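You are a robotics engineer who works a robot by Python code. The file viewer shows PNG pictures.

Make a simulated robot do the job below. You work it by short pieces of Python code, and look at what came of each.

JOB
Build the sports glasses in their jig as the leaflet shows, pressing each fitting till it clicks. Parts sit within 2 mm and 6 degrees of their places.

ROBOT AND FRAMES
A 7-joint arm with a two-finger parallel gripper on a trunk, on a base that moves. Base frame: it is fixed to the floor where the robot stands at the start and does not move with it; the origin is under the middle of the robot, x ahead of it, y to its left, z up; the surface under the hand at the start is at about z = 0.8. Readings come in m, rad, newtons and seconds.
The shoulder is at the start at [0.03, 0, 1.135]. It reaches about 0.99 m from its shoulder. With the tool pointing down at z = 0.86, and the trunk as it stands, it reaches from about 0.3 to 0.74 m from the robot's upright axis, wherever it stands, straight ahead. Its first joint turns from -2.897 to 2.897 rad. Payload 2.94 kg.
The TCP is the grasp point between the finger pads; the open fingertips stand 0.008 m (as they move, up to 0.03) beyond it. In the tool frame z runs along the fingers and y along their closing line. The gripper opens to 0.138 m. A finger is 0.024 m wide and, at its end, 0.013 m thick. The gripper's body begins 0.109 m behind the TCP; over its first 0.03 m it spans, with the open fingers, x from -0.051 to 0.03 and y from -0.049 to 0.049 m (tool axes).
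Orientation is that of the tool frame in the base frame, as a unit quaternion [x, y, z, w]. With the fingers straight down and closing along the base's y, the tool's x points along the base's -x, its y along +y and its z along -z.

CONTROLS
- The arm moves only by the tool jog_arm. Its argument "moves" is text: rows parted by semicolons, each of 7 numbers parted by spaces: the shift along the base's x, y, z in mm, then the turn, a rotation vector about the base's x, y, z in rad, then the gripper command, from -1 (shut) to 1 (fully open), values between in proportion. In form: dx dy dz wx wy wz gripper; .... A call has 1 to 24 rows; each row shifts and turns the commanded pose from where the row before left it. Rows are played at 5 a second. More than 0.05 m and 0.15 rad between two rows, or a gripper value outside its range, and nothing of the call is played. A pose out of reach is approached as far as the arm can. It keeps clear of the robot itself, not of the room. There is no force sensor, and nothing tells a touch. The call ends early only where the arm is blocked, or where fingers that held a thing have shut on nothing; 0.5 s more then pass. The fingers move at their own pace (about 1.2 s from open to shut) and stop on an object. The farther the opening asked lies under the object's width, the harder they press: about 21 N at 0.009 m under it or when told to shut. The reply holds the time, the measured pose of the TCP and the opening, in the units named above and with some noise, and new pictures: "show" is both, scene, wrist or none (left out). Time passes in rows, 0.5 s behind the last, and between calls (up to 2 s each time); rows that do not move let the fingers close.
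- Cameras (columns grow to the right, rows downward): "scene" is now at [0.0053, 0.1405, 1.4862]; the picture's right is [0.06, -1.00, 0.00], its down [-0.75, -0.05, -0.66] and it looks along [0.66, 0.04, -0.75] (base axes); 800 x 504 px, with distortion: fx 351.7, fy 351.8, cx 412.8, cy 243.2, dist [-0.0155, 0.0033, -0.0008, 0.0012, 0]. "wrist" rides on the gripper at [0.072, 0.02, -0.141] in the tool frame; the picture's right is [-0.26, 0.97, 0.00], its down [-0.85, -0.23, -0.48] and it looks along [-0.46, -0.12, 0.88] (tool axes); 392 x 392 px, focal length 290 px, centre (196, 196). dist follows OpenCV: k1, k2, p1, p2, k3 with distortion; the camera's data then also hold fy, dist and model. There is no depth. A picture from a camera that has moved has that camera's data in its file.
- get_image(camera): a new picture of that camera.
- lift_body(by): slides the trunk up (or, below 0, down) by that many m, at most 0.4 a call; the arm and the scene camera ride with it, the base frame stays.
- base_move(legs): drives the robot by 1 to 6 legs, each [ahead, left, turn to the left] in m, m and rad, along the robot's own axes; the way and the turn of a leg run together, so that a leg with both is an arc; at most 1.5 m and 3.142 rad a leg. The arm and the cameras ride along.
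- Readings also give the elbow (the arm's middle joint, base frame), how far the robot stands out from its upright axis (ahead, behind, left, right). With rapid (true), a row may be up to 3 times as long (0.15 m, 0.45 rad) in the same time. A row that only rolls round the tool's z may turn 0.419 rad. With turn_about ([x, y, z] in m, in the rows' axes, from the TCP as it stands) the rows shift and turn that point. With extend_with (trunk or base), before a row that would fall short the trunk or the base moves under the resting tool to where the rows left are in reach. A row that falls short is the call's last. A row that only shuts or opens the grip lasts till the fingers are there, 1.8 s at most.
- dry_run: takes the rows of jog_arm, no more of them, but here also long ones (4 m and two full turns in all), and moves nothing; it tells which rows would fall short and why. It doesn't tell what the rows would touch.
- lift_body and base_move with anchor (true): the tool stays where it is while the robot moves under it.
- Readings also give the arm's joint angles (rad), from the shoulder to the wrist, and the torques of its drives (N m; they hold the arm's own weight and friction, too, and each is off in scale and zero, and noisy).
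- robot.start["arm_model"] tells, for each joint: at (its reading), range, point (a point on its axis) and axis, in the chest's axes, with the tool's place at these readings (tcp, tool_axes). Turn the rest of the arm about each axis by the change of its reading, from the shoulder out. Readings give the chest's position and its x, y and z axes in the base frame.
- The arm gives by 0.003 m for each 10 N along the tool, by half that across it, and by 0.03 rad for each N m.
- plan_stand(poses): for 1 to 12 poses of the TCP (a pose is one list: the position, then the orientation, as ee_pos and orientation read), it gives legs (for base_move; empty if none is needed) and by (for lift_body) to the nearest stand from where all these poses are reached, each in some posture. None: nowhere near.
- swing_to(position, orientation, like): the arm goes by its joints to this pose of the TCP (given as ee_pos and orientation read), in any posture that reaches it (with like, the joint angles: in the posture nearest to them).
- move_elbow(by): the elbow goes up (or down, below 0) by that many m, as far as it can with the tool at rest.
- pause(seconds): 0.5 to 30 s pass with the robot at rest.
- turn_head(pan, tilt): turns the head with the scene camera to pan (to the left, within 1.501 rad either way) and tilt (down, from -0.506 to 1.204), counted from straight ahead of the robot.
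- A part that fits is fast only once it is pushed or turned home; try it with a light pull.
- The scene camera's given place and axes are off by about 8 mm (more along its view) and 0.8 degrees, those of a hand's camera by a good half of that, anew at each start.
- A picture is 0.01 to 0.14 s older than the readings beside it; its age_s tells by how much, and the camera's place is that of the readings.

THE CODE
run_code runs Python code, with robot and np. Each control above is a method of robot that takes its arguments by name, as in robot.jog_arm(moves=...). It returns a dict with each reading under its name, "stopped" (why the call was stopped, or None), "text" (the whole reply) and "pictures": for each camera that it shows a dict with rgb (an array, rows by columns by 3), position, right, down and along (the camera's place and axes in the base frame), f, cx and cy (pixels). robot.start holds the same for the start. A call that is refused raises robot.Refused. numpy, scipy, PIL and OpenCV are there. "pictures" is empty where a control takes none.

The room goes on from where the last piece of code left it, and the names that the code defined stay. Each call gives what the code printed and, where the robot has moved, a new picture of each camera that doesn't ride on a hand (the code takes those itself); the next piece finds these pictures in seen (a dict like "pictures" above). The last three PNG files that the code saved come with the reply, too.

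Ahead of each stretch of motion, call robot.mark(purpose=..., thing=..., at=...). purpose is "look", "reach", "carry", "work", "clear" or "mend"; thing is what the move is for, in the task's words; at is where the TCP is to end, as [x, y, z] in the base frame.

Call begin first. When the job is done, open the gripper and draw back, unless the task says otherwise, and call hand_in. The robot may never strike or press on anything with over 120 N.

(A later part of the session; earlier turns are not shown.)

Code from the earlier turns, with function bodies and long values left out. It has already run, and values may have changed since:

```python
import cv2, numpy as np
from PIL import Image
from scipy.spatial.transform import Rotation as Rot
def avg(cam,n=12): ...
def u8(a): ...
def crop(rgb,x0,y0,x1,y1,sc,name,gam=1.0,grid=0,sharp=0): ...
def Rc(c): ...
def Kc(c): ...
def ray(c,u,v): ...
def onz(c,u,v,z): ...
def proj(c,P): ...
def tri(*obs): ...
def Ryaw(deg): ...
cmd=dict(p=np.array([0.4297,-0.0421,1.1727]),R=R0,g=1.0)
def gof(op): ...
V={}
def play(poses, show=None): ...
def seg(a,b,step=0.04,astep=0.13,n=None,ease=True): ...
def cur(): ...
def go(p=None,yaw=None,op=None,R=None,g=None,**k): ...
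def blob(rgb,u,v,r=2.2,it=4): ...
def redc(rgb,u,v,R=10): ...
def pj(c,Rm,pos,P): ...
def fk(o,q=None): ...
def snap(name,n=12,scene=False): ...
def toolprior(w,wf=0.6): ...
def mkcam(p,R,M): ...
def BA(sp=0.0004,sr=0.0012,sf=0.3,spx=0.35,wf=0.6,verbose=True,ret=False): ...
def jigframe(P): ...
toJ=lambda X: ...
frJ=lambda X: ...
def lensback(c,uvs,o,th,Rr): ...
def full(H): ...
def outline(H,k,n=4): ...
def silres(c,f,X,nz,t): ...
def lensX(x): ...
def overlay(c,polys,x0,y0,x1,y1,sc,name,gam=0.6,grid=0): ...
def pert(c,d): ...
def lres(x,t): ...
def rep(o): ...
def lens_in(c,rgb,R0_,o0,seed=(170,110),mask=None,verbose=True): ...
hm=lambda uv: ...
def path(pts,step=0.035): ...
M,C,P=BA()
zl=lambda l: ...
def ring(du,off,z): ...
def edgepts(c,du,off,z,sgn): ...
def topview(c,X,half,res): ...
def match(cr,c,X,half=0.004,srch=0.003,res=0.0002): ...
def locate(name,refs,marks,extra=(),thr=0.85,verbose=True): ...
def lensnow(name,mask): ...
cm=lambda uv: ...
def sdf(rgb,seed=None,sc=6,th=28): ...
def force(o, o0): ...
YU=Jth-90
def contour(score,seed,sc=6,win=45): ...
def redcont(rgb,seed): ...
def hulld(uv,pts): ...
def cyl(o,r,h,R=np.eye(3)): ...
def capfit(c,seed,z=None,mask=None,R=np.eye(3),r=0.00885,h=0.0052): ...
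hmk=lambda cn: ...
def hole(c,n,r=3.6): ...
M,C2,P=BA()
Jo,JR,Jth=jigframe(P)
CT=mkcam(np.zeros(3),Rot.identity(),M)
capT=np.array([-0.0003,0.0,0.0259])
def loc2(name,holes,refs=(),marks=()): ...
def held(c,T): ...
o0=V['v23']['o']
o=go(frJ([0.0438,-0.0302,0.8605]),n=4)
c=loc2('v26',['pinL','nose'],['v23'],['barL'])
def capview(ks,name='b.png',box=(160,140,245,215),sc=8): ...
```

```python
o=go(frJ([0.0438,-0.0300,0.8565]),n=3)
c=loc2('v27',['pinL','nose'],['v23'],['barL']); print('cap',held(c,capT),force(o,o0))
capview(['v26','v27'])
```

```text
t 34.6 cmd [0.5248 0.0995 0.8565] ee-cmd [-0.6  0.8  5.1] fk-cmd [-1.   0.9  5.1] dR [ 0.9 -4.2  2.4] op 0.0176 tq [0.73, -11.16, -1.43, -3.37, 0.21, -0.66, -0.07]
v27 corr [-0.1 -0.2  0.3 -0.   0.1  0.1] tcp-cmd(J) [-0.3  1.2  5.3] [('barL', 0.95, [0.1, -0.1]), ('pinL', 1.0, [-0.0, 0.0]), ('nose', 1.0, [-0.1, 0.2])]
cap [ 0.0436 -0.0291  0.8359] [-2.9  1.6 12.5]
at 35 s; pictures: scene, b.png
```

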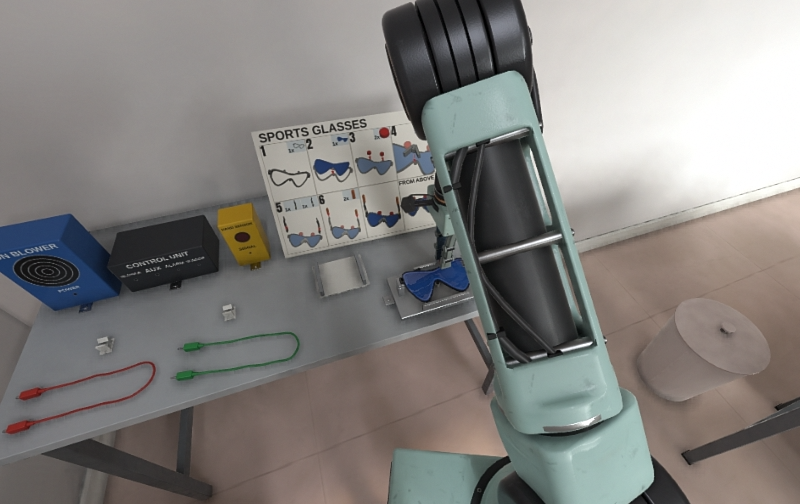

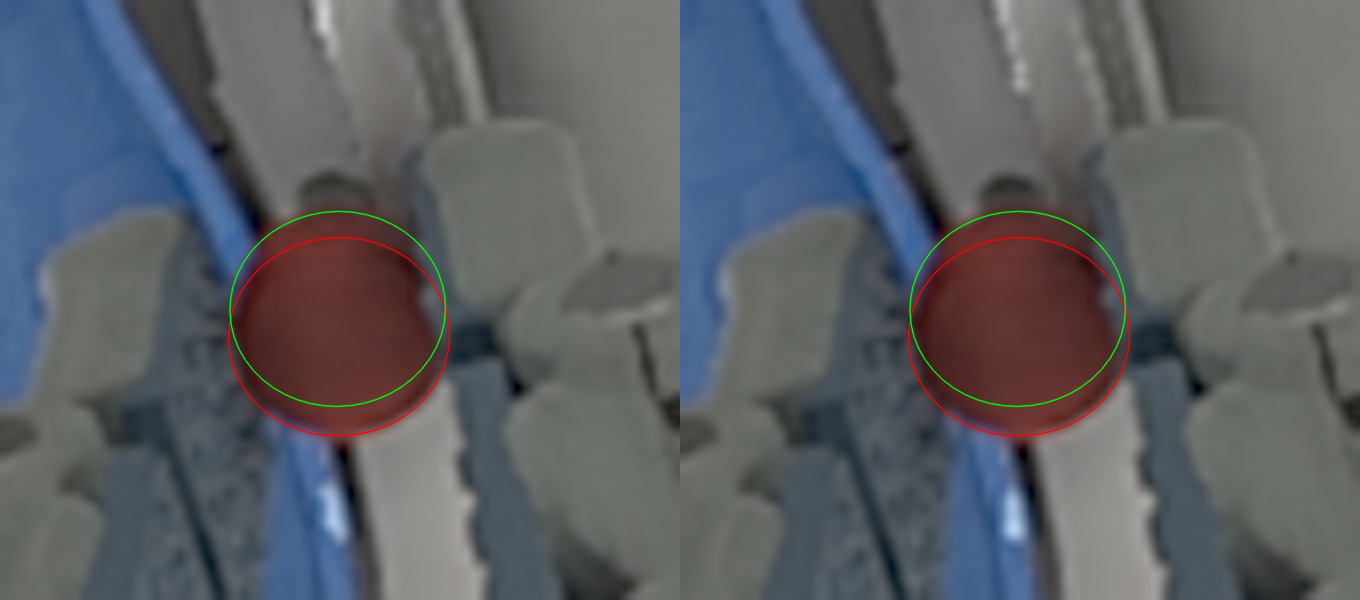

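```python
o=go(frJ([0.0438,-0.0298,0.8535]),n=2)
c=loc2('v28',['pinL','nose'],['v23'],['barL']); print('cap',held(c,capT),force(o,o0))
o=go(frJ([0.0437,-0.0294,0.8645]),n=4)
c=loc2('v29',['pinL','nose'],['v23'],['barL']); print('cap',held(c,capT),force(o,o0))
capview(['v28','v29'],box=(100,40,260,220),sc=5)
```

```text
t 35.2 cmd [0.5248 0.0997 0.8535] ee-cmd [-0.7  0.5  8. ] fk-cmd [-0.6 -0.1  8. ] dR [ 1.  -5.1  0.3] op 0.0176 tq [0.69, -8.71, -0.72, -2.81, 0.19, -0.97, -0.1]
v28 corr [-0.3  0.5  0.2  0.1  0.1  0.1] tcp-cmd(J) [-0.4  1.   8.2] [('barL', 0.95, [0.1, -0.2]), ('pinL', 1.0, [-0.1, -0.1]), ('nose', 1.0, [-0.1, 0.2])]
cap [ 0.0436 -0.0291  0.8358] [-4.4  1.8 18.5]
t 36.3 cmd [0.5245 0.1    0.8645] ee-cmd [-1.3  0.5 -1.3] fk-cmd [-0.1  0.8  0.3] dR [-1.9 -3.5  1.5] op 0.0176 tq [-0.21, -16.94, -2.19, -4.61, 0.16, 0.11, -0.05]
v29 corr [ 0.3 -0.1 -0.6  0.  -0.2  0.1] tcp-cmd(J) [-0.   1.  -0.7] [('barL', 0.97, [-0.8, 0.1]), ('pinL', 1.0, [0.3, 0.2]), ('nose', 1.0, [0.4, -0.4])]
cap [ 0.0437 -0.0288  0.8379] [ 0.4 -0.5 -1.2]
at 36 s; pictures: scene, b.png
```

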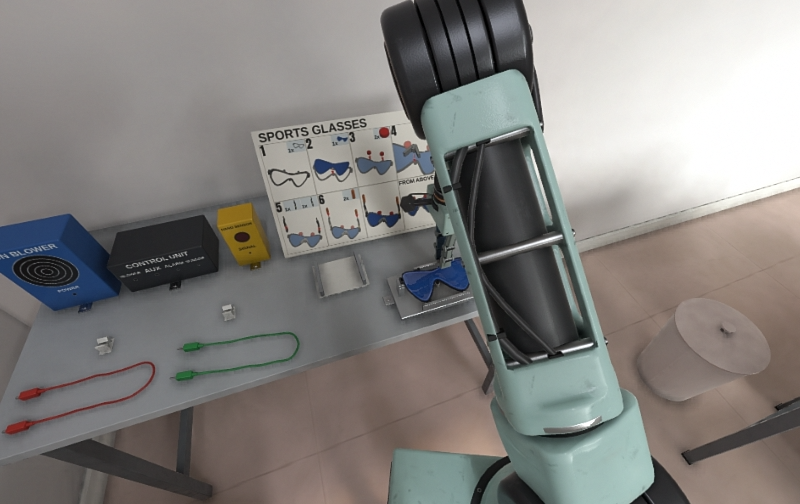

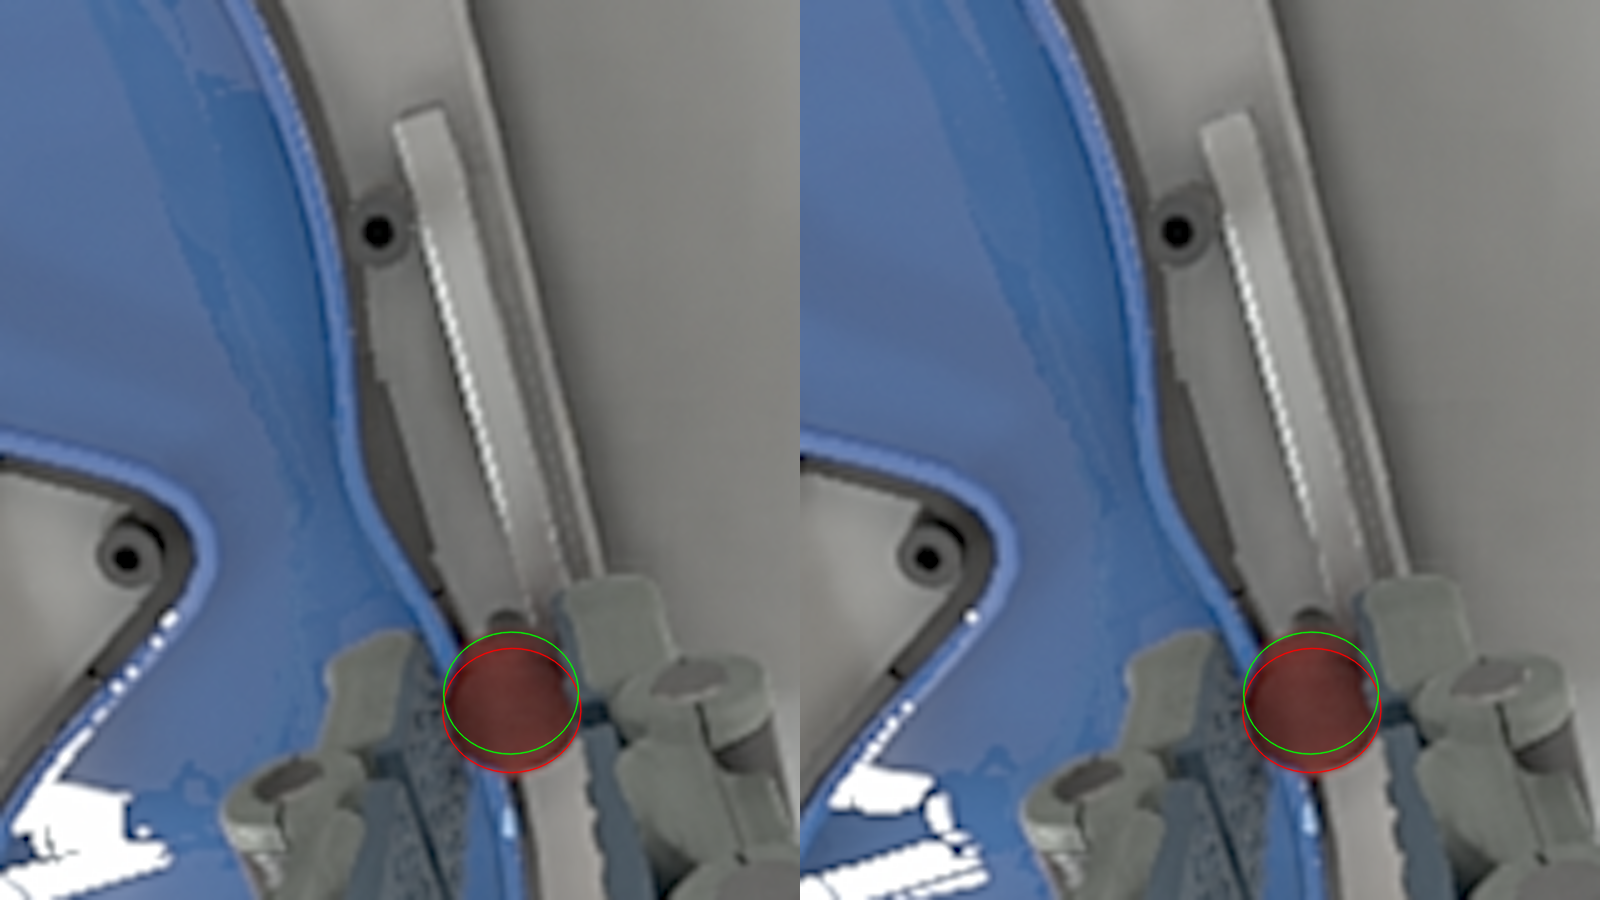

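```python
def diffv(k1,k2,name='a.png'):
    a=V[k1]['rgb'].mean(2);b=V[k2]['rgb'].mean(2); b=b*np.median(a)/np.median(b)
    d=u8(128+4*(b-a)); Image.fromarray(np.hstack([cv2.resize(np.dstack([d]*3),None,fx=2.5,fy=2.5,interpolation=cv2.INTER_CUBIC),crop(V[k2]['rgb'],0,0,392,392,2.5,None,gam=0.6)])).save(name)
diffv('v28','v29'); diffv('v25','v26','b.png')
```

```text
at 36 s; pictures: a.png, b.png
```

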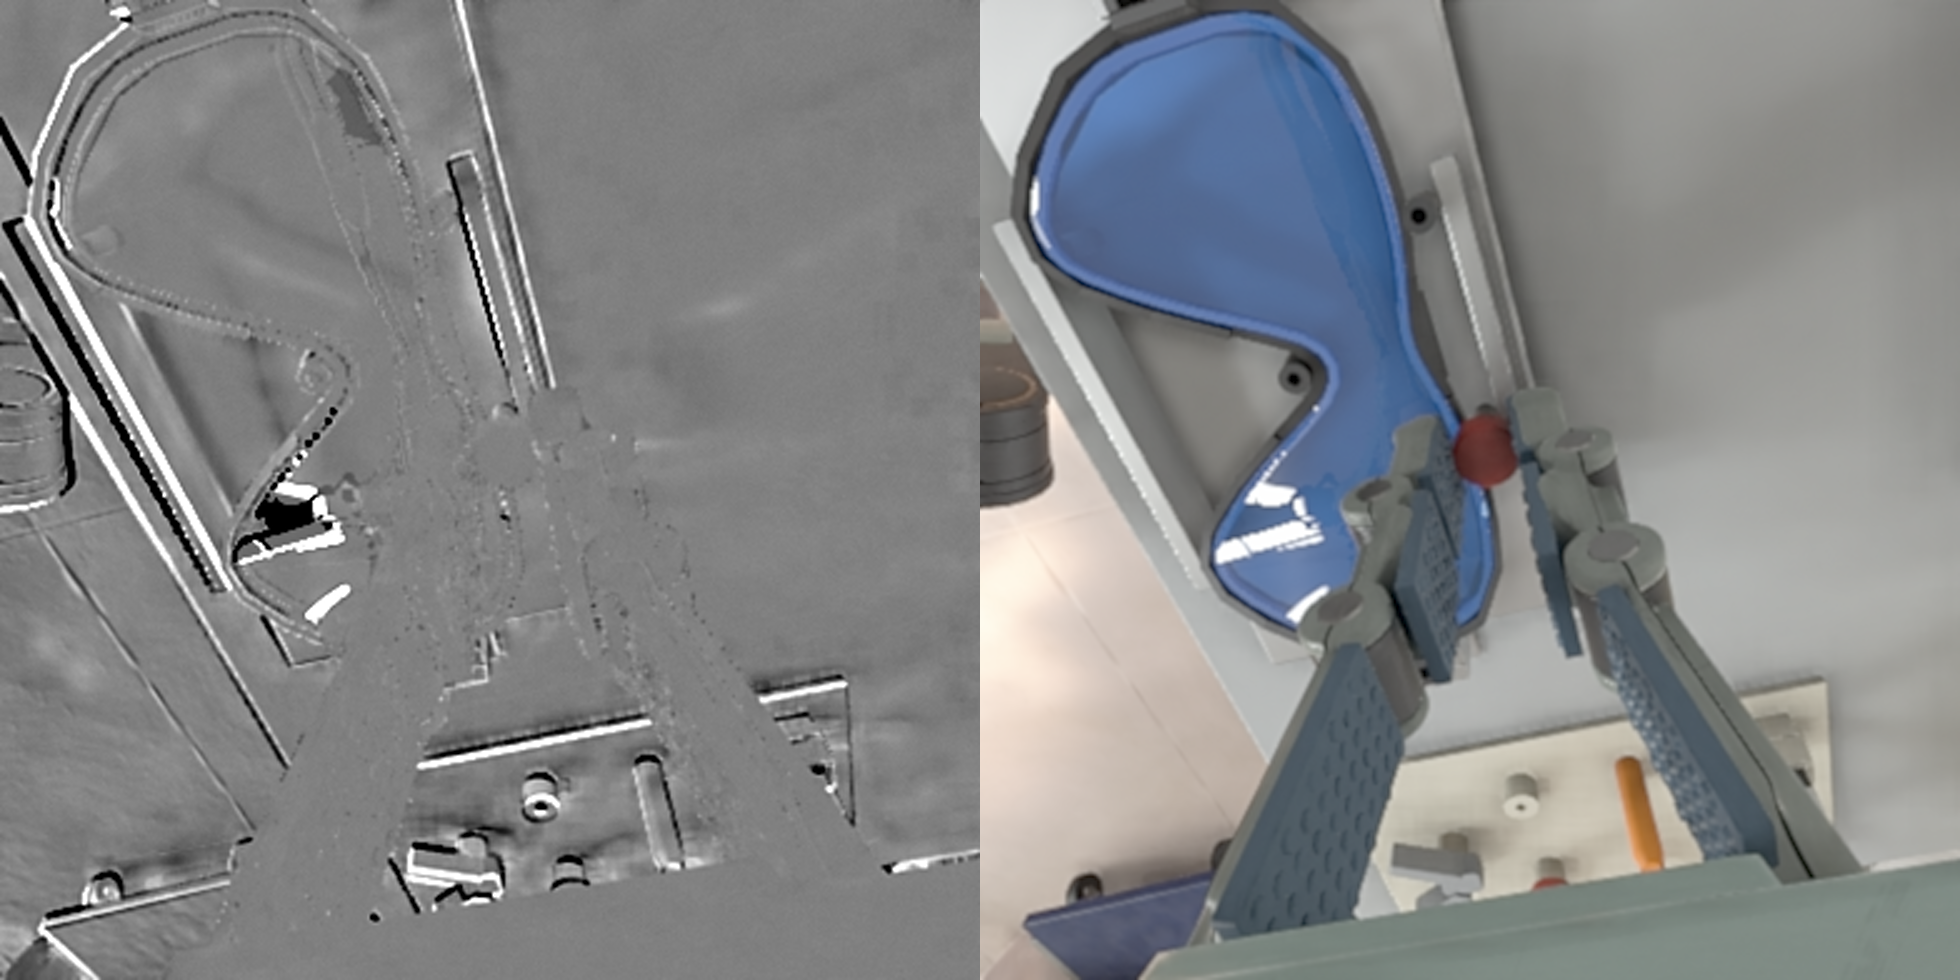

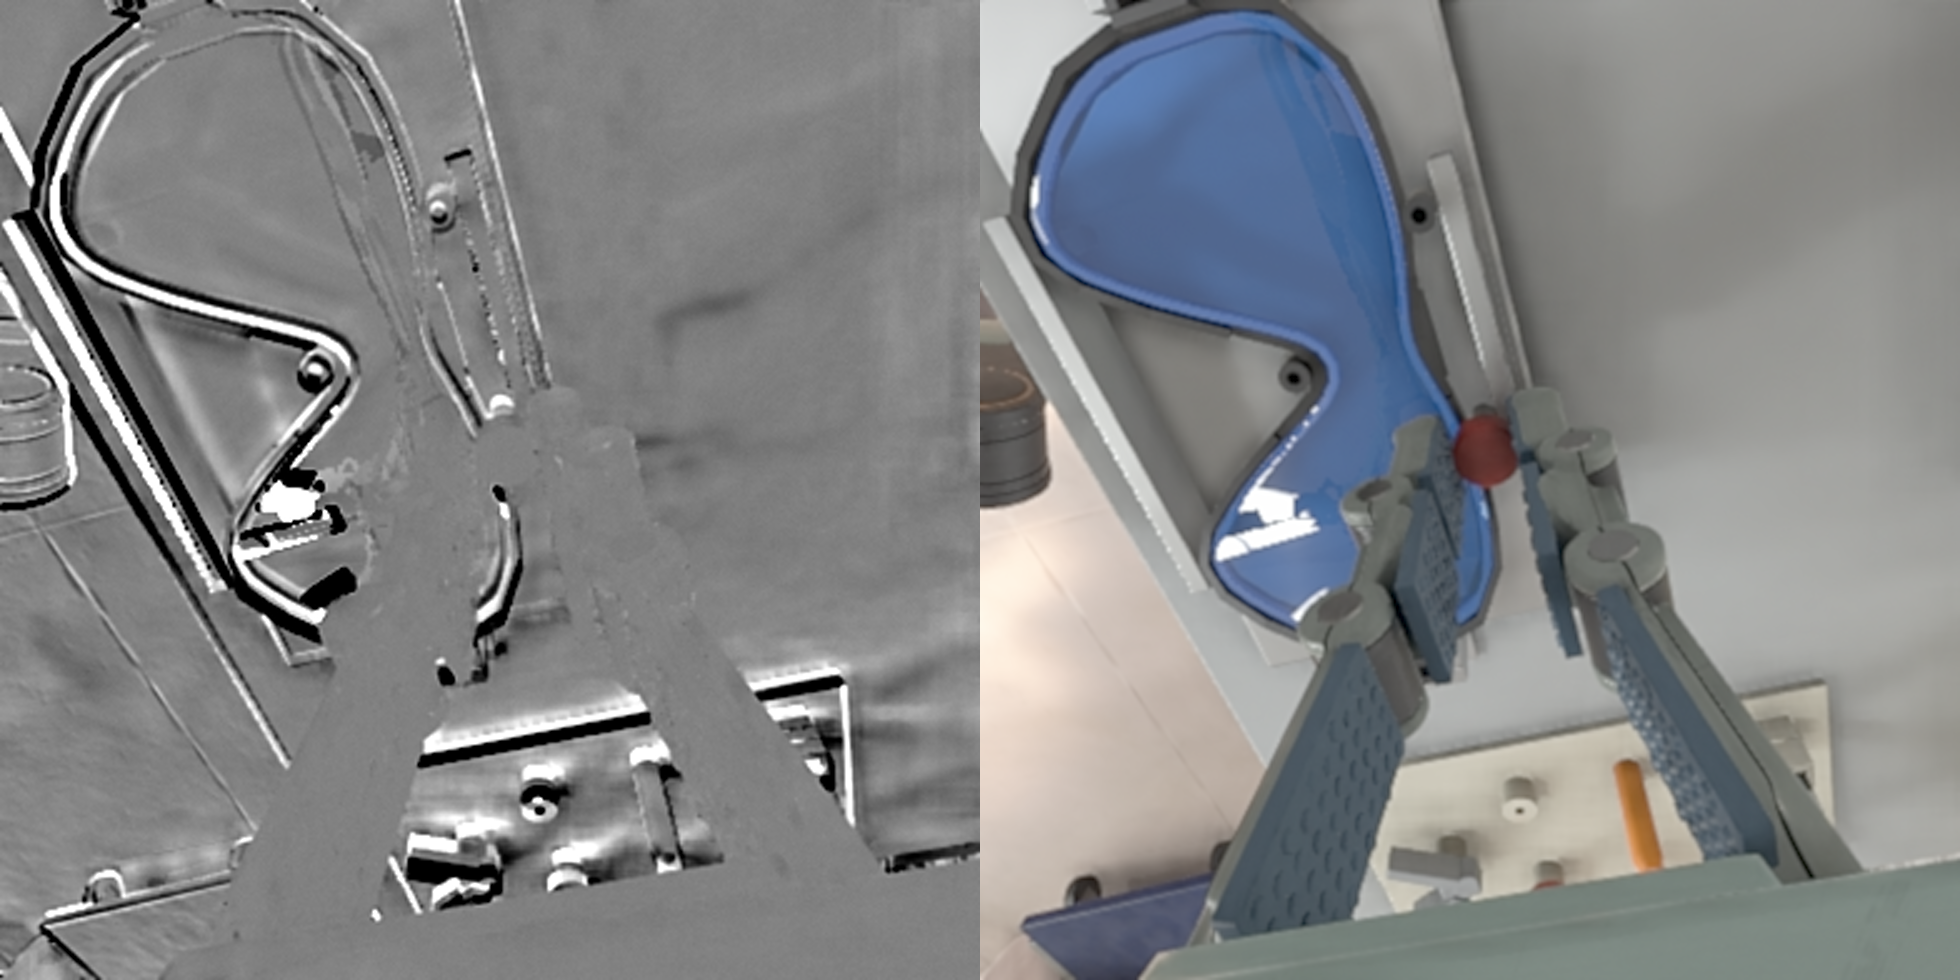

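```python
robot.mark(purpose='clear',thing='first red pin',at=list(frJ([0.0437,-0.033,0.885])))
a=cur(); b=(frJ([0.0437,-0.0297,0.8612]),a[1],a[2]); d=(frJ([0.0437,-0.0297,0.8616]),a[1],gof(0.024))
play(seg(a,b,n=2)+seg(b,d,n=3))
B=np.array([0.0141,-0.2520])
robot.mark(purpose='reach',thing='second red pin',at=list(frJ([B[0],B[1],0.846])))
path([(frJ([0.0437,-0.030,0.872]),YU,0.026),(frJ([0.042,-0.040,0.895]),YU,0.028),(frJ([0.038,-0.07,0.904]),YU,0.028),(frJ([B[0]+0.001,-0.17,0.902]),YU,0.028,0.04),(frJ([B[0],B[1]+0.025,0.892]),YU,0.028),(frJ([B[0],B[1]+0.004,0.879]),YU,0.028),(frJ([B[0],B[1],0.867]),YU,0.028),(frJ([B[0],B[1],0.861]),YU,0.028)])
snap('v30'); c=locate('v30',['v20','v21'],['tNL','tFL'])
X=capfit(c,proj(c,P['redB'])[0],0.8202); print(toJ(X[0]),X[1:],'tcp',toJ(c['tp']))
crop(c['rgb'],0,0,392,392,3,'a.png',grid=20,sharp=0.7,gam=0.7)
```

```text
t 37.8 cmd [0.5246 0.0997 0.8616] ee-cmd [-0.9  0.9  0.9] fk-cmd [-0.5  1.5  0.8] dR [ 0.4 -2.6  3. ] op 0.0243 tq [0.08, -16.81, -2.54, -4.51, 0.07, -0.1, -0.08]
t 40.4 cmd [ 0.5866 -0.1158  0.861 ] ee-cmd [ 1.   0.2 -0.7] fk-cmd [0.3 0.8 0.1] dR [ 1.6 -0.6  2.5] op 0.0285 tq [-0.48, -19.27, -3.04, -4.81, 0.11, -0.04, -0.1]
v30 corr [ 0.2 -0.4 -0.  -0.1 -0.1  0.2] tcp-cmd(J) [ 0.5 -0.3 -0.3] [('tNL', 0.99, [0.0, 0.1])]
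[ 0.0142 -0.252   0.8202] (np.float64(-0.02), np.float64(0.19)) tcp [ 0.0146 -0.2523  0.8607]
at 40 s; pictures: scene, a.png
```

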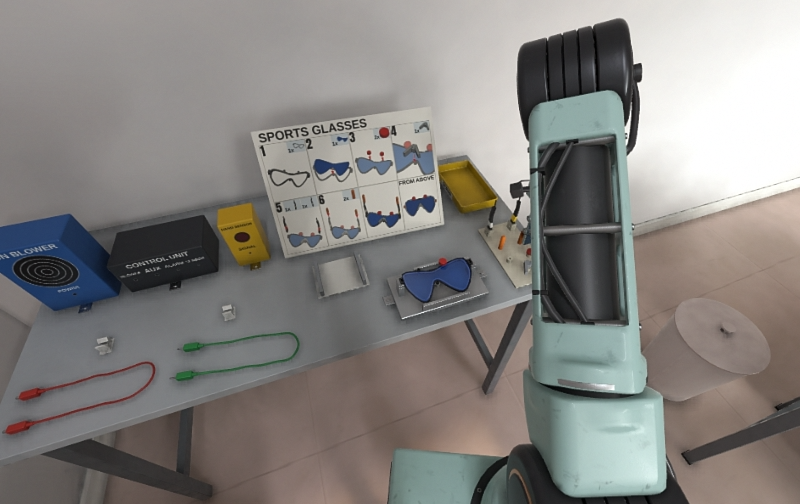

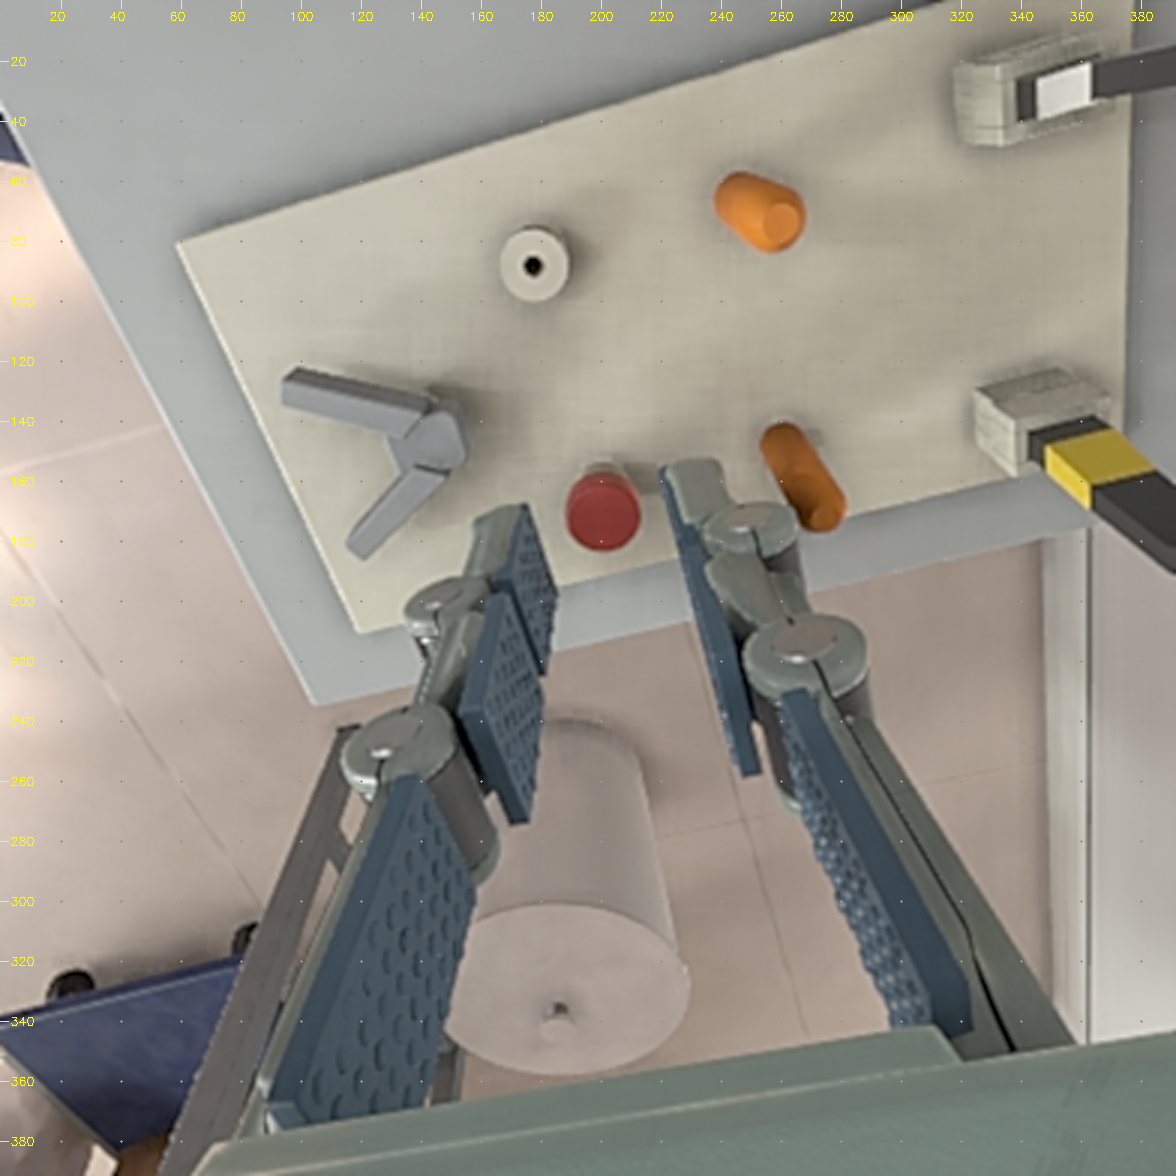

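```python
P['holdA']=frJ([0.0141,-0.1963,0.8165])
go(frJ([0.0142,-0.2520,0.8463]),op=0.024,step=0.005)
snap('v31'); c=locate('v31',['v30'],['tNL','holdA'])
X=capfit(c,proj(c,P['redB'])[0],0.8202); print(toJ(X[0]),X[1:],'tcp',toJ(c['tp']))
e=toJ(X[0])-toJ(c['tp']); e[2]=0.8461-c['tp'][2]
go(cmd['p']+JR@(0.5*e),op=0.006,n=4)
snap('v32'); c=locate('v32',['v30'],['tNL','holdA'])
capT=c['tR'].inv().apply(X[0]-c['tp']); print('capT',capT)
capview(['v31','v32'])
```

```text
t 41.2 cmd [ 0.5867 -0.1158  0.8463] ee-cmd [-0.4  2.5  0.6] fk-cmd [-0.5  2.4  0.4] dR [1.3 0.6 2. ] op 0.0244 tq [-0.09, -19.28, -2.83, -5.27, 0.14, -0.13, -0.07]
v31 corr [ 0.5 -0.8 -0.1 -0.1 -0.2 -0. ] tcp-cmd(J) [0.6 1.4 0.3] [('tNL', 0.99, [0.1, -0.0]), ('holdA', 0.99, [-0.0, 0.2])]
[ 0.0143 -0.2521  0.8202] (np.float64(0.28), np.float64(0.85)) tcp [ 0.0148 -0.2506  0.8466]
t 42.8 cmd [ 0.5868 -0.1165  0.846 ] ee-cmd [-0.7  1.7  0.9] fk-cmd [-0.5  2.6  0.8] dR [ 1.7 -1.4  4.3] op 0.0176 tq [1.68, -17.85, -3.49, -5.27, -0.18, -0.31, -0.08]
v32 corr [ 0.1 -0.9  0.1 -0.1 -0.1 -0.1] tcp-cmd(J) [0.4 1.6 0.8] [('tNL', 0.99, [0.0, -0.1]), ('holdA', 0.99, [-0.0, 0.3])]
capT [-0.001  -0.0001  0.0266]
at 43 s; pictures: scene, b.png
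```

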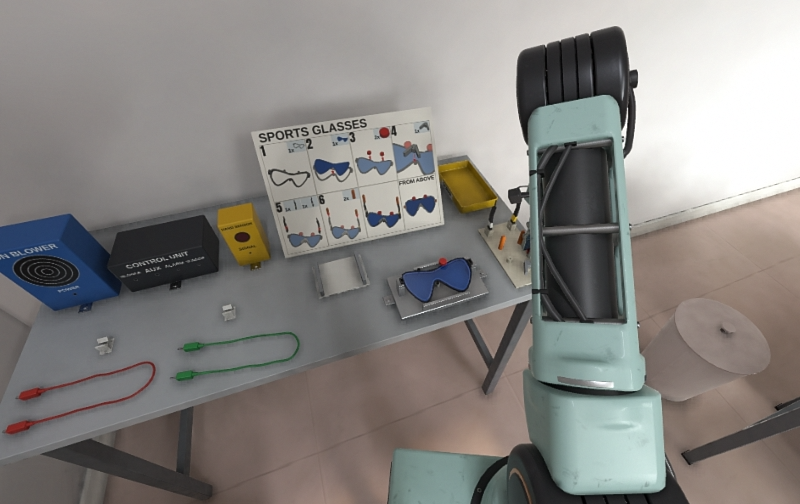

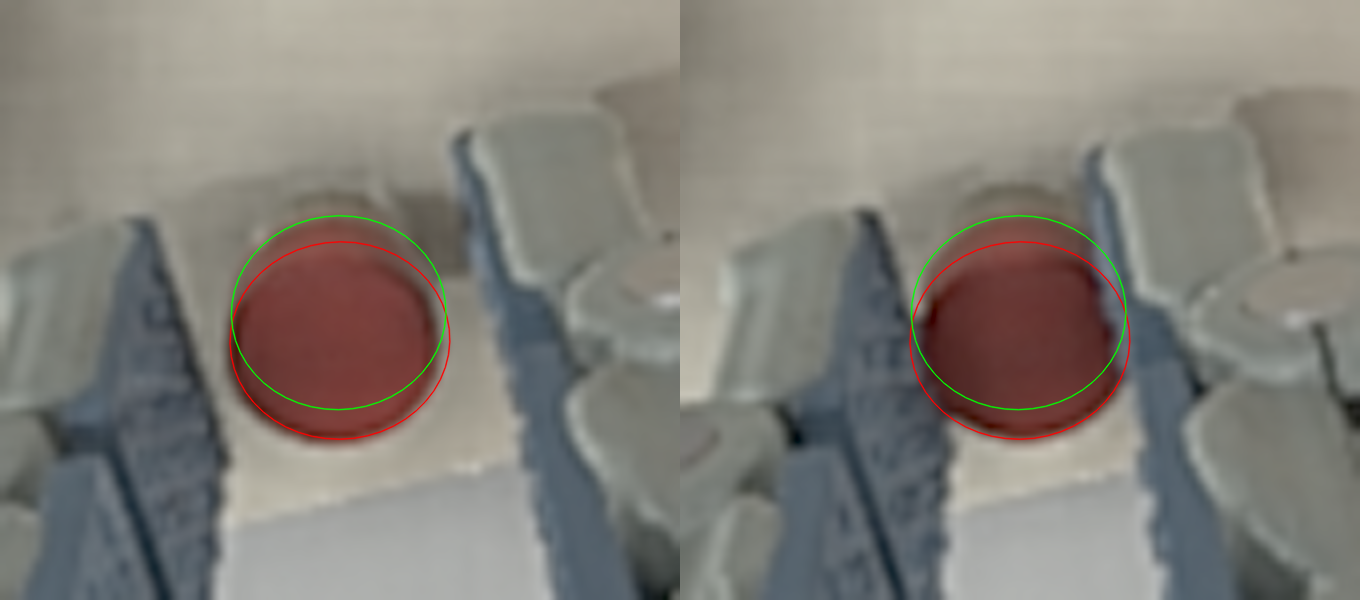

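```python
H=toJ(P['pinL'])+[0,0.0008,0]
robot.mark(purpose='carry',thing='second red pin',at=list(frJ([H[0],H[1],0.862])))
s0=toJ(cmd['p'])+[0.0002,0.0010,0]
path([(frJ(s0+[0,0,0.003]),None,None),(frJ(s0+[0,0,0.016]),None,None,0.007),(frJ(s0+[0,0.006,0.045]),None,None),(frJ(s0+[0,0.04,0.066]),None,None,0.045),(frJ([0.018,-0.165,0.914]),None,None,0.049),(frJ([H[0]-0.003,H[1]-0.028,0.912]),None,None,0.043),(frJ([H[0],H[1]-0.005,0.899]),None,None),(frJ([H[0],H[1],0.886]),None,None),(frJ([H[0],H[1],0.878]),None,None),(frJ([H[0],H[1],0.875]),None,None)])
c=loc2('v33',[],['v16','v14'],['barL','hinL'])
print('cap',held(c,capT))
overlay(c,[P['pinR'],P['pinL'],P['nose'],P['hinL']],20,60,290,300,5,'a.png',grid=10)
capview(['v32','v33'])
```

```text
t 45.9 cmd [0.5003 0.1553 0.875 ] ee-cmd [-0.   1.5  0.8] fk-cmd [-0.1  1.5  0.1] dR [0.6 0.8 2.9] op 0.0176 tq [0.08, -16.55, -2.02, -4.49, 0.15, -0.15, -0.08]
v33 corr [ 0.6 -0.6  0.  -0.  -0.   0.1] tcp-cmd(J) [0.7 0.9 0.3] [('hinL', 0.96, [0.1, 0.1])]
cap [0.0444 0.0308 0.8487]
at 46 s; pictures: scene, a.png, b.png
```

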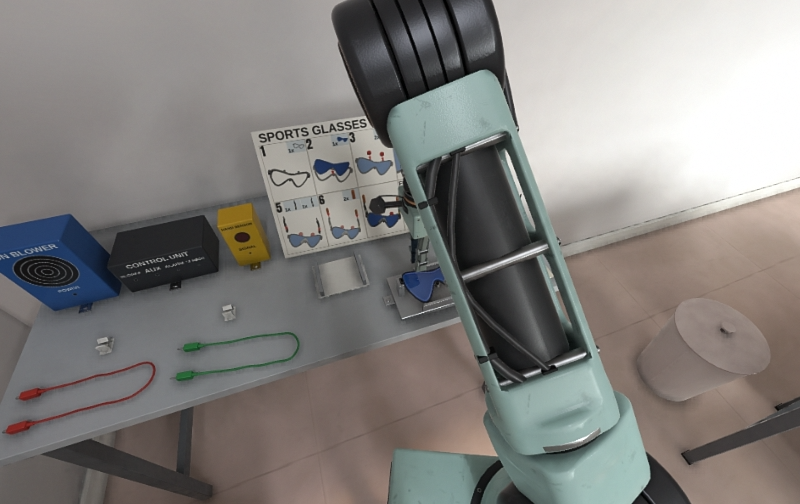

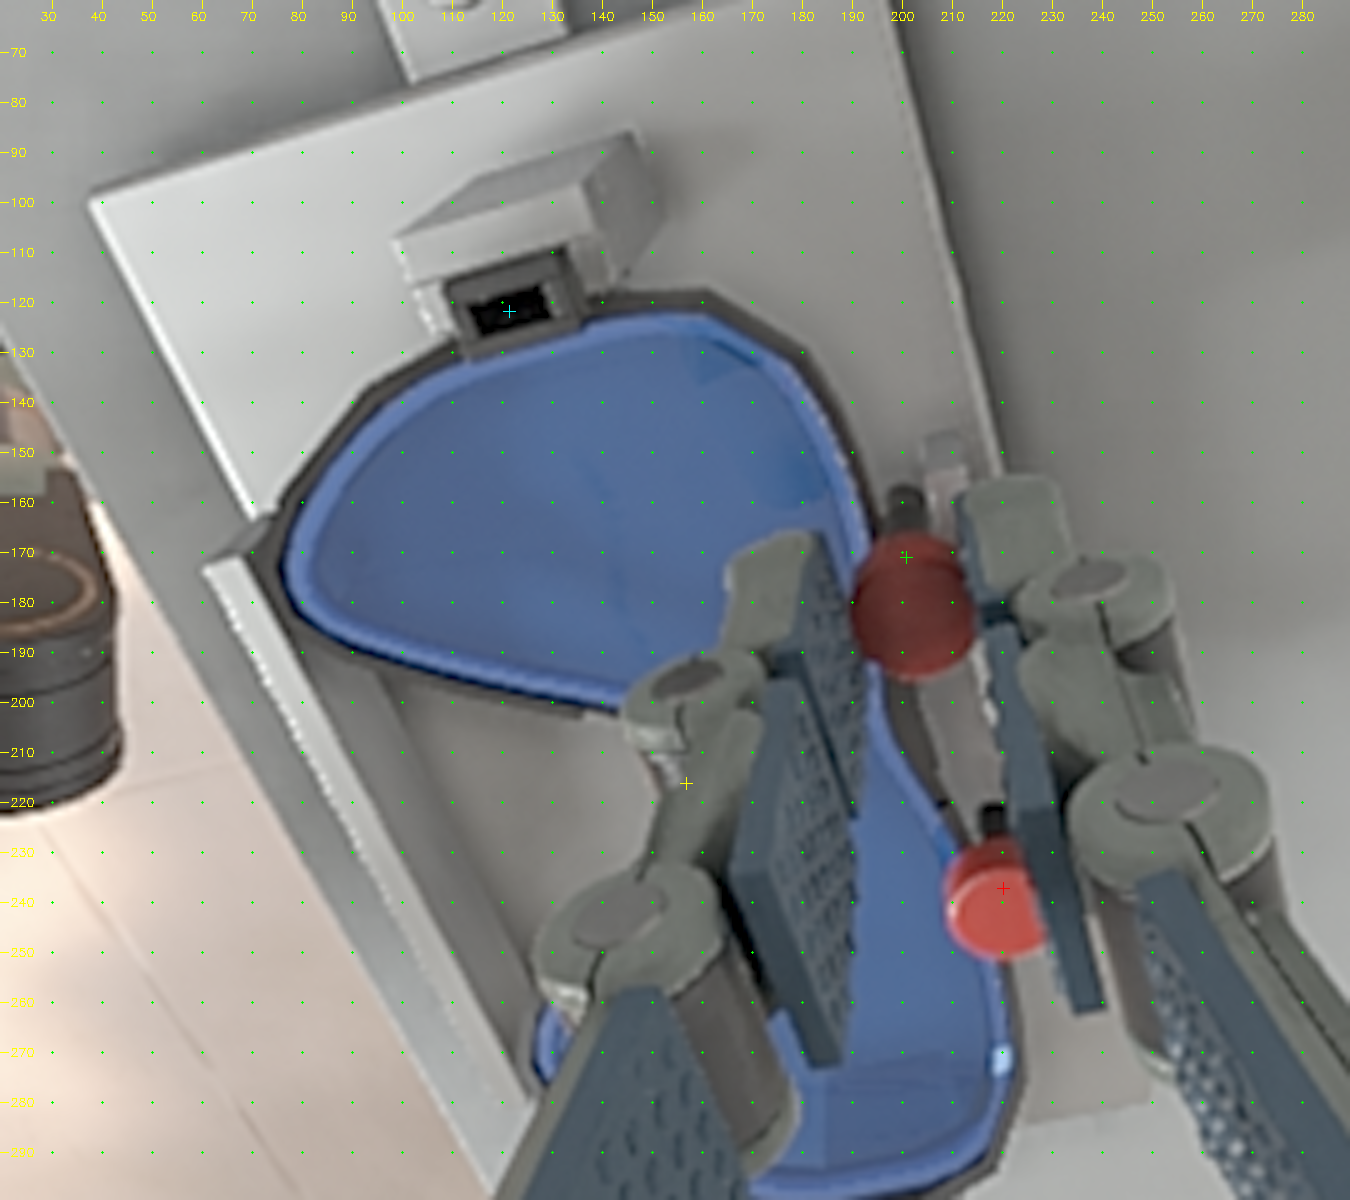

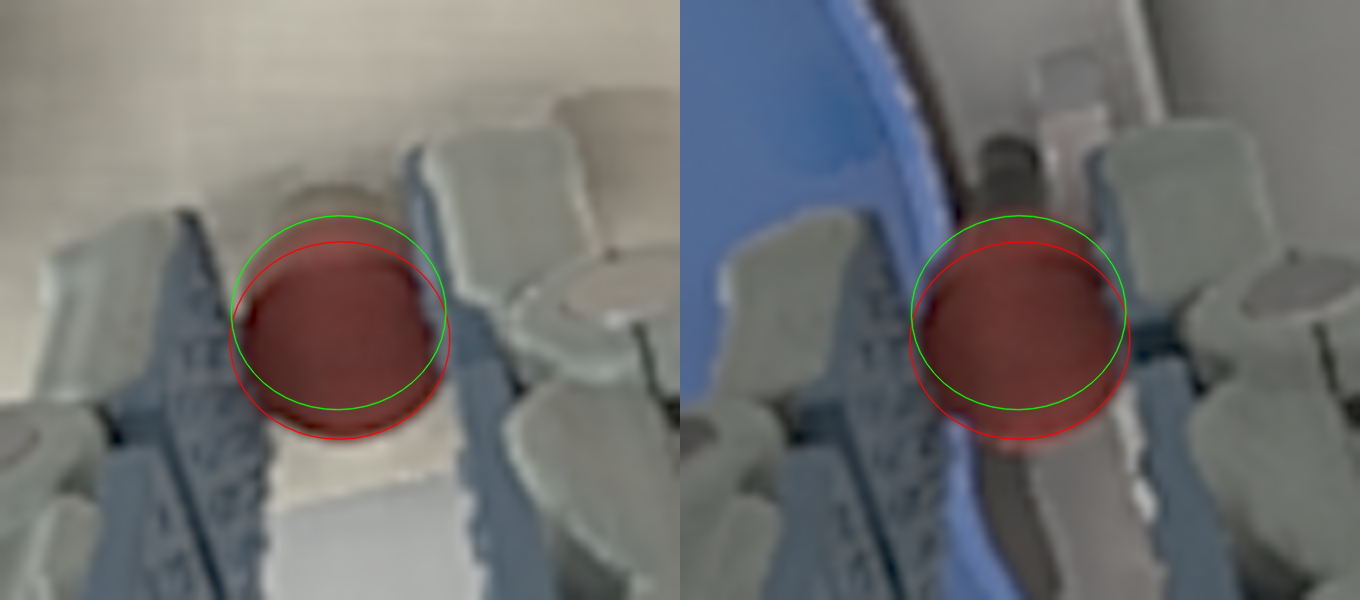

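```python
for n,ob in dict(fc1=[('v16',194.3,51.3),('v2',226.5,79),('v1',323.8,43.3),('v9',192.8,50)],fc2=[('v16',103.8,76),('v2',167,71.7),('v9',111,73.7)],lipL=[('v16',153.3,170.7),('v23',105.3,126.7),('v33',136.7,203.2)]).items():
    X,e=tri(*[(C[k],u,v) for k,u,v in ob]); P[n]=X; print(n,toJ(X),np.abs(e).max())
MK=['hinL','fc1','fc2','nbarL','pNL']
c=locate('v33',['v16','v14','v3'],MK); print('cap',held(c,capT))
o0=V['v33']['o']
o=go(frJ([0.0436,0.0306,0.8685]),n=3)
c=loc2('v34',[],['v33'],MK); print('cap',held(c,capT),force(o,o0))
```

```text
fc1 [0.0312 0.0754 0.8469] 0.3
fc2 [-0.0131  0.076   0.849 ] 0.5
lipL [-0.0115  0.0148  0.826 ] 0.8
v33 corr [-0.1 -1.   0.1  0.2 -0.3 -0.6] tcp-cmd(J) [-0.   0.8  0.3] [('hinL', 0.96, [1.3, -0.3]), ('fc1', 0.98, [-0.4, 1.5]), ('fc2', 0.99, [-0.8, 1.6]), ('nbarL', 0.99, [0.0, -0.3]), ('pNL', 0.99, [0.2, -0.7])]
cap [0.0436 0.0308 0.8487]
t 46.9 cmd [0.5004 0.1549 0.8685] ee-cmd [ 0.  -0.2 -0. ] fk-cmd [ 1.5  0.3 -0.8] dR [-0.1 -3.3  1.7] op 0.0176 tq [0.63, -15.58, -2.13, -3.96, 0.18, -0.16, -0.04]
v34 corr [-0.7 -0.3  0.2 -0.1  0.2  0.2] tcp-cmd(J) [ 0.   0.2 -0.1] [('hinL', 0.99, [0.0, 0.1]), ('fc1', 0.99, [-0.1, -0.1]), ('fc2', 1.0, [0.1, -0.0]), ('nbarL', 1.0, [-0.1, 0.0]), ('pNL', 1.0, [-0.1, 0.1])]
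cap [0.0436 0.0298 0.8418] [0.1 0.8 1.9]
at 47 s; pictures: scene
```

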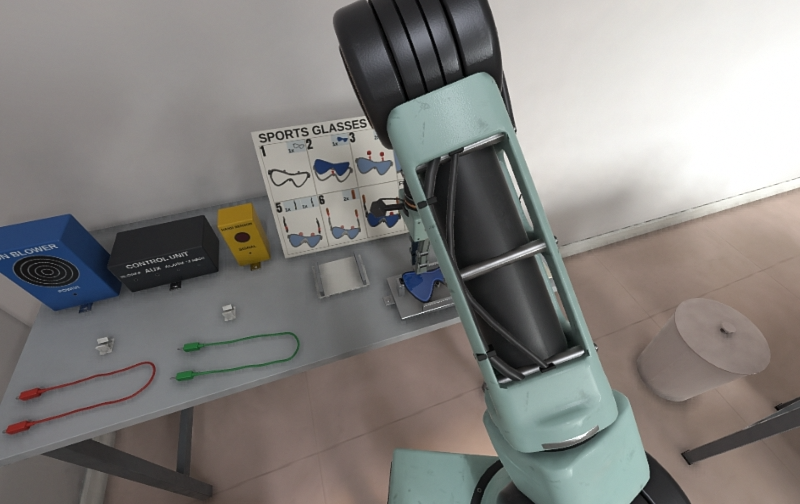

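```python
robot.mark(purpose='work',thing='second red pin',at=list(frJ([0.0437,0.031,0.862])))
a=cur(); b=(frJ([0.0437,0.0311,0.867]),a[1],a[2]); d=(frJ([0.0437,0.0312,0.8605]),a[1],a[2])
o=play(seg(a,b,n=1)+seg(b,d,n=4))
c=loc2('v35',[],['v33'],MK); print('cap',held(c,capT),force(o,o0))
capview(['v34','v35'])
```

```text
t 48.2 cmd [0.5002 0.1555 0.8605] ee-cmd [1.  0.3 7.3] fk-cmd [0.6 0.5 7.1] dR [ 0.7 -3.7  0.9] op 0.0176 tq [0.94, -9.71, -0.75, -2.46, 0.19, -0.47, -0.02]
v35 corr [-0.4 -1.1 -0.3  0.2 -0.7  0.2] tcp-cmd(J) [-0.2 -0.6  6.9] [('hinL', 0.98, [-0.4, 0.2]), ('fc1', 0.99, [-0.2, 0.1]), ('fc2', 1.0, [-0.0, 0.0]), ('nbarL', 0.99, [0.3, -0.2]), ('pNL', 1.0, [0.2, -0.1])]
cap [0.0435 0.0296 0.8407] [-2.6  1.3 15.7]
at 48 s; pictures: scene, b.png
```

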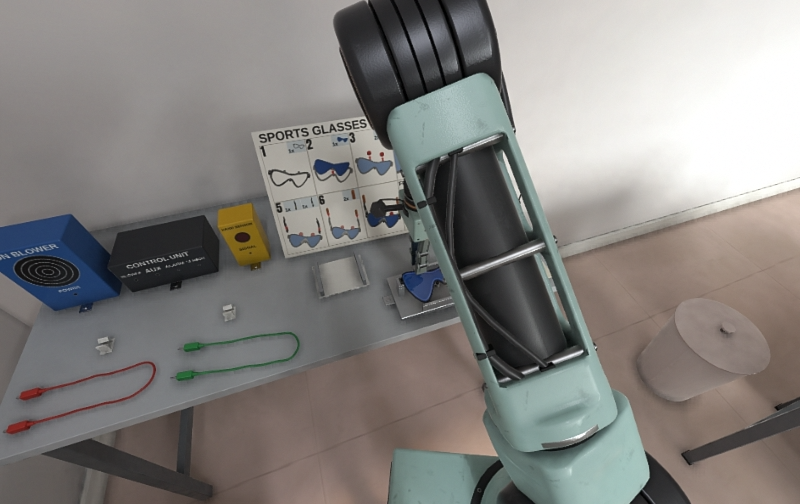

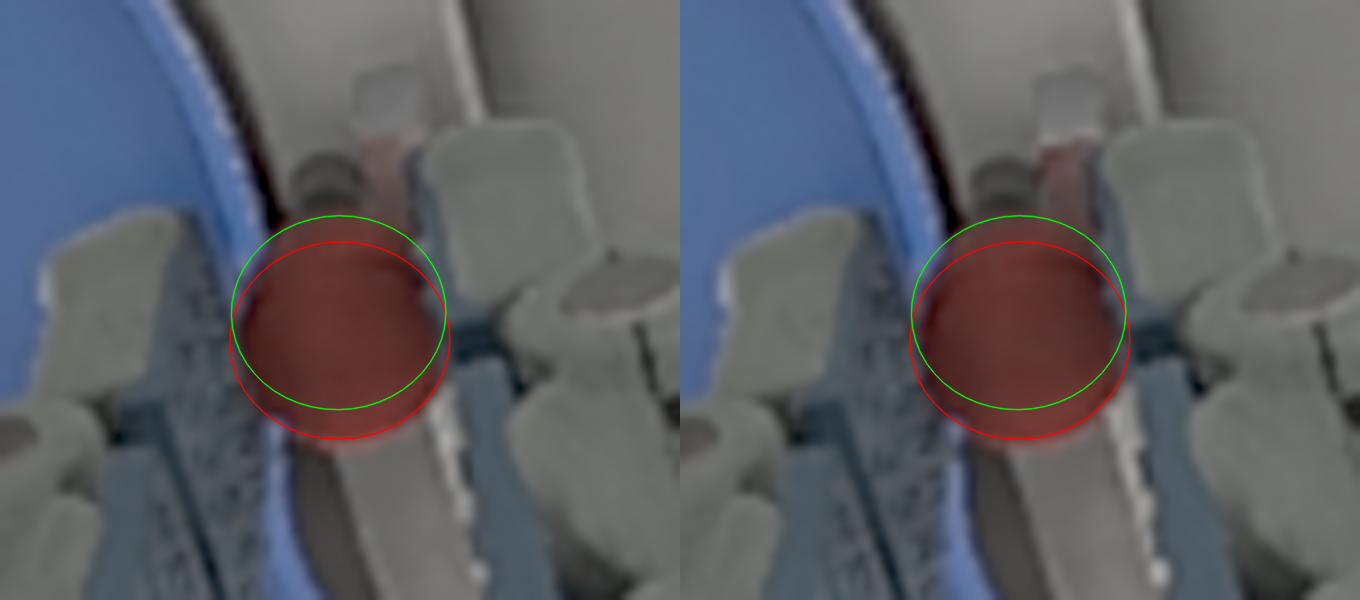

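```python
m33=lambda uv: ((uv[:,1]<160)|((uv[:,0]<140)&(uv[:,1]<210)))|((uv[:,0]>185)&(uv[:,1]>262))
for k in ('v33','v34','v35'):
    c=locate(k,['v16','v3','v2'] if k=='v33' else ['v33'],['nbarL','pNL','pFL','tab'])
    Rl2,ol2=lens_in(c,c['rgb'],Rot.from_matrix(JR),frJ([0.0223,0,0.8245]),mask=m33)
    print(k,'lens in J',toJ(ol2),(Rot.from_matrix(JR).inv()*Rl2).as_rotvec(degrees=True),'cap',held(c,capT))
    for n in ('hinL','fc1','fc2'):
        uv,sc=match(C['v16'] if n!='hinL' else C['v2'],c,P[n]); print('  ',n,np.round((toJ(onz(c,*uv,P[n][2]))-toJ(P[n]))*1000,2),round(sc,2))
    X=P['pinR']+[0,0,0.0045]; print('   cap1',toJ(capfit(c,proj(c,X)[0],0.8359,mask=lambda cn: cn[:,0]<np.percentile(cn[:,0],60))[0]))
for k in ('v22','v23','v25','v26','v28','v32','v33','v34','v35'):
    cn=redcont(V[k]['rgb'],(202,180)); m=(cn[:,0]>198)&(cn[:,0]<205); print(k,cn[m&(cn[:,1]<180),1].mean().round(2),cn[m&(cn[:,1]>180),1].mean().round(2),cn[:,0].min().round(2))
diffv('v34','v35')
```

```text
v33 corr [ 0.5 -0.4  0.1  0.  -0.1 -0.7] tcp-cmd(J) [0.8 1.1 0.4] [('nbarL', 0.99, [0.1, -0.0]), ('pNL', 0.99, [0.0, -0.4]), ('pFL', 0.97, [0.8, 0.5]), ('tab', 0.98, [-0.6, 0.1])]
lens fit med 0.13558510825616776 n 83 sd [0.1 0.4 0.6 4.6 5.4 2.4 0.2]
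v33 lens in J [0.0224 0.0002 0.824 ] [ 0.5685 -0.8756  0.0283] cap [0.0444 0.031  0.8488]
   hinL [0.32 0.39 0.  ] 0.95
   fc1 [1.33 0.98 0.  ] 0.98
   fc2 [1.53 1.04 0.  ] 0.99
   cap1 [ 0.0434 -0.0295  0.8359]
v34 corr [-0.3  0.3  0.1  0.1  0.2  0.6] tcp-cmd(J) [ 0.7  0.6 -0.2] [('nbarL', 1.0, [0.0, 0.1]), ('pNL', 1.0, [0.0, 0.1]), ('pFL', 1.0, [-0.1, -0.4]), ('tab', 0.99, [-0.1, 0.0])]
lens fit med 0.13740024631356973 n 84 sd [0.1 0.4 0.6 4.6 5.  2.1 0.2]
v34 lens in J [0.0225 0.0004 0.8244] [ 0.5524 -1.0232  0.048 ] cap [0.0443 0.0302 0.8417]
   hinL [-0.36  0.53  0.  ] 0.95
   fc1 [1.17 1.18 0.  ] 0.98
   fc2 [1.65 1.17 0.  ] 0.99
   cap1 [ 0.0436 -0.0294  0.8359]
v35 corr [ 0.4 -0.2 -0.2 -0.1 -0.2  1.1] tcp-cmd(J) [ 0.8 -0.1  6.9] [('nbarL', 0.99, [0.2, 0.1]), ('pNL', 1.0, [0.1, 0.2]), ('pFL', 0.99, [-0.1, -0.5]), ('tab', 0.99, [-0.0, 0.2])]
lens fit med 0.10987741333690067 n 83 sd [0.1 0.3 0.6 4.6 5.1 2.1 0.2]
v35 lens in J [0.0226 0.0004 0.8246] [ 0.4096 -0.3325 -0.0986] cap [0.0446 0.0301 0.8408]
   hinL [0.84 0.68 0.  ] 0.93
   fc1 [1.73 1.18 0.  ] 0.98
   fc2 [1.78 1.21 0.  ] 1.0
   cap1 [ 0.0436 -0.0296  0.8359]
v22 165.17 194.5 189.08
v23 164.54 194.45 189.08
v25 165.06 194.32 188.92
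v26 165.62 194.73 189.08
v28 165.69 194.73 189.08
v32 165.99 194.99 190.08
v33 165.87 196.12 190.08
v34 166.12 196.0 190.08
v35 166.4 196.06 189.58
at 48 s; pictures: a.png
```

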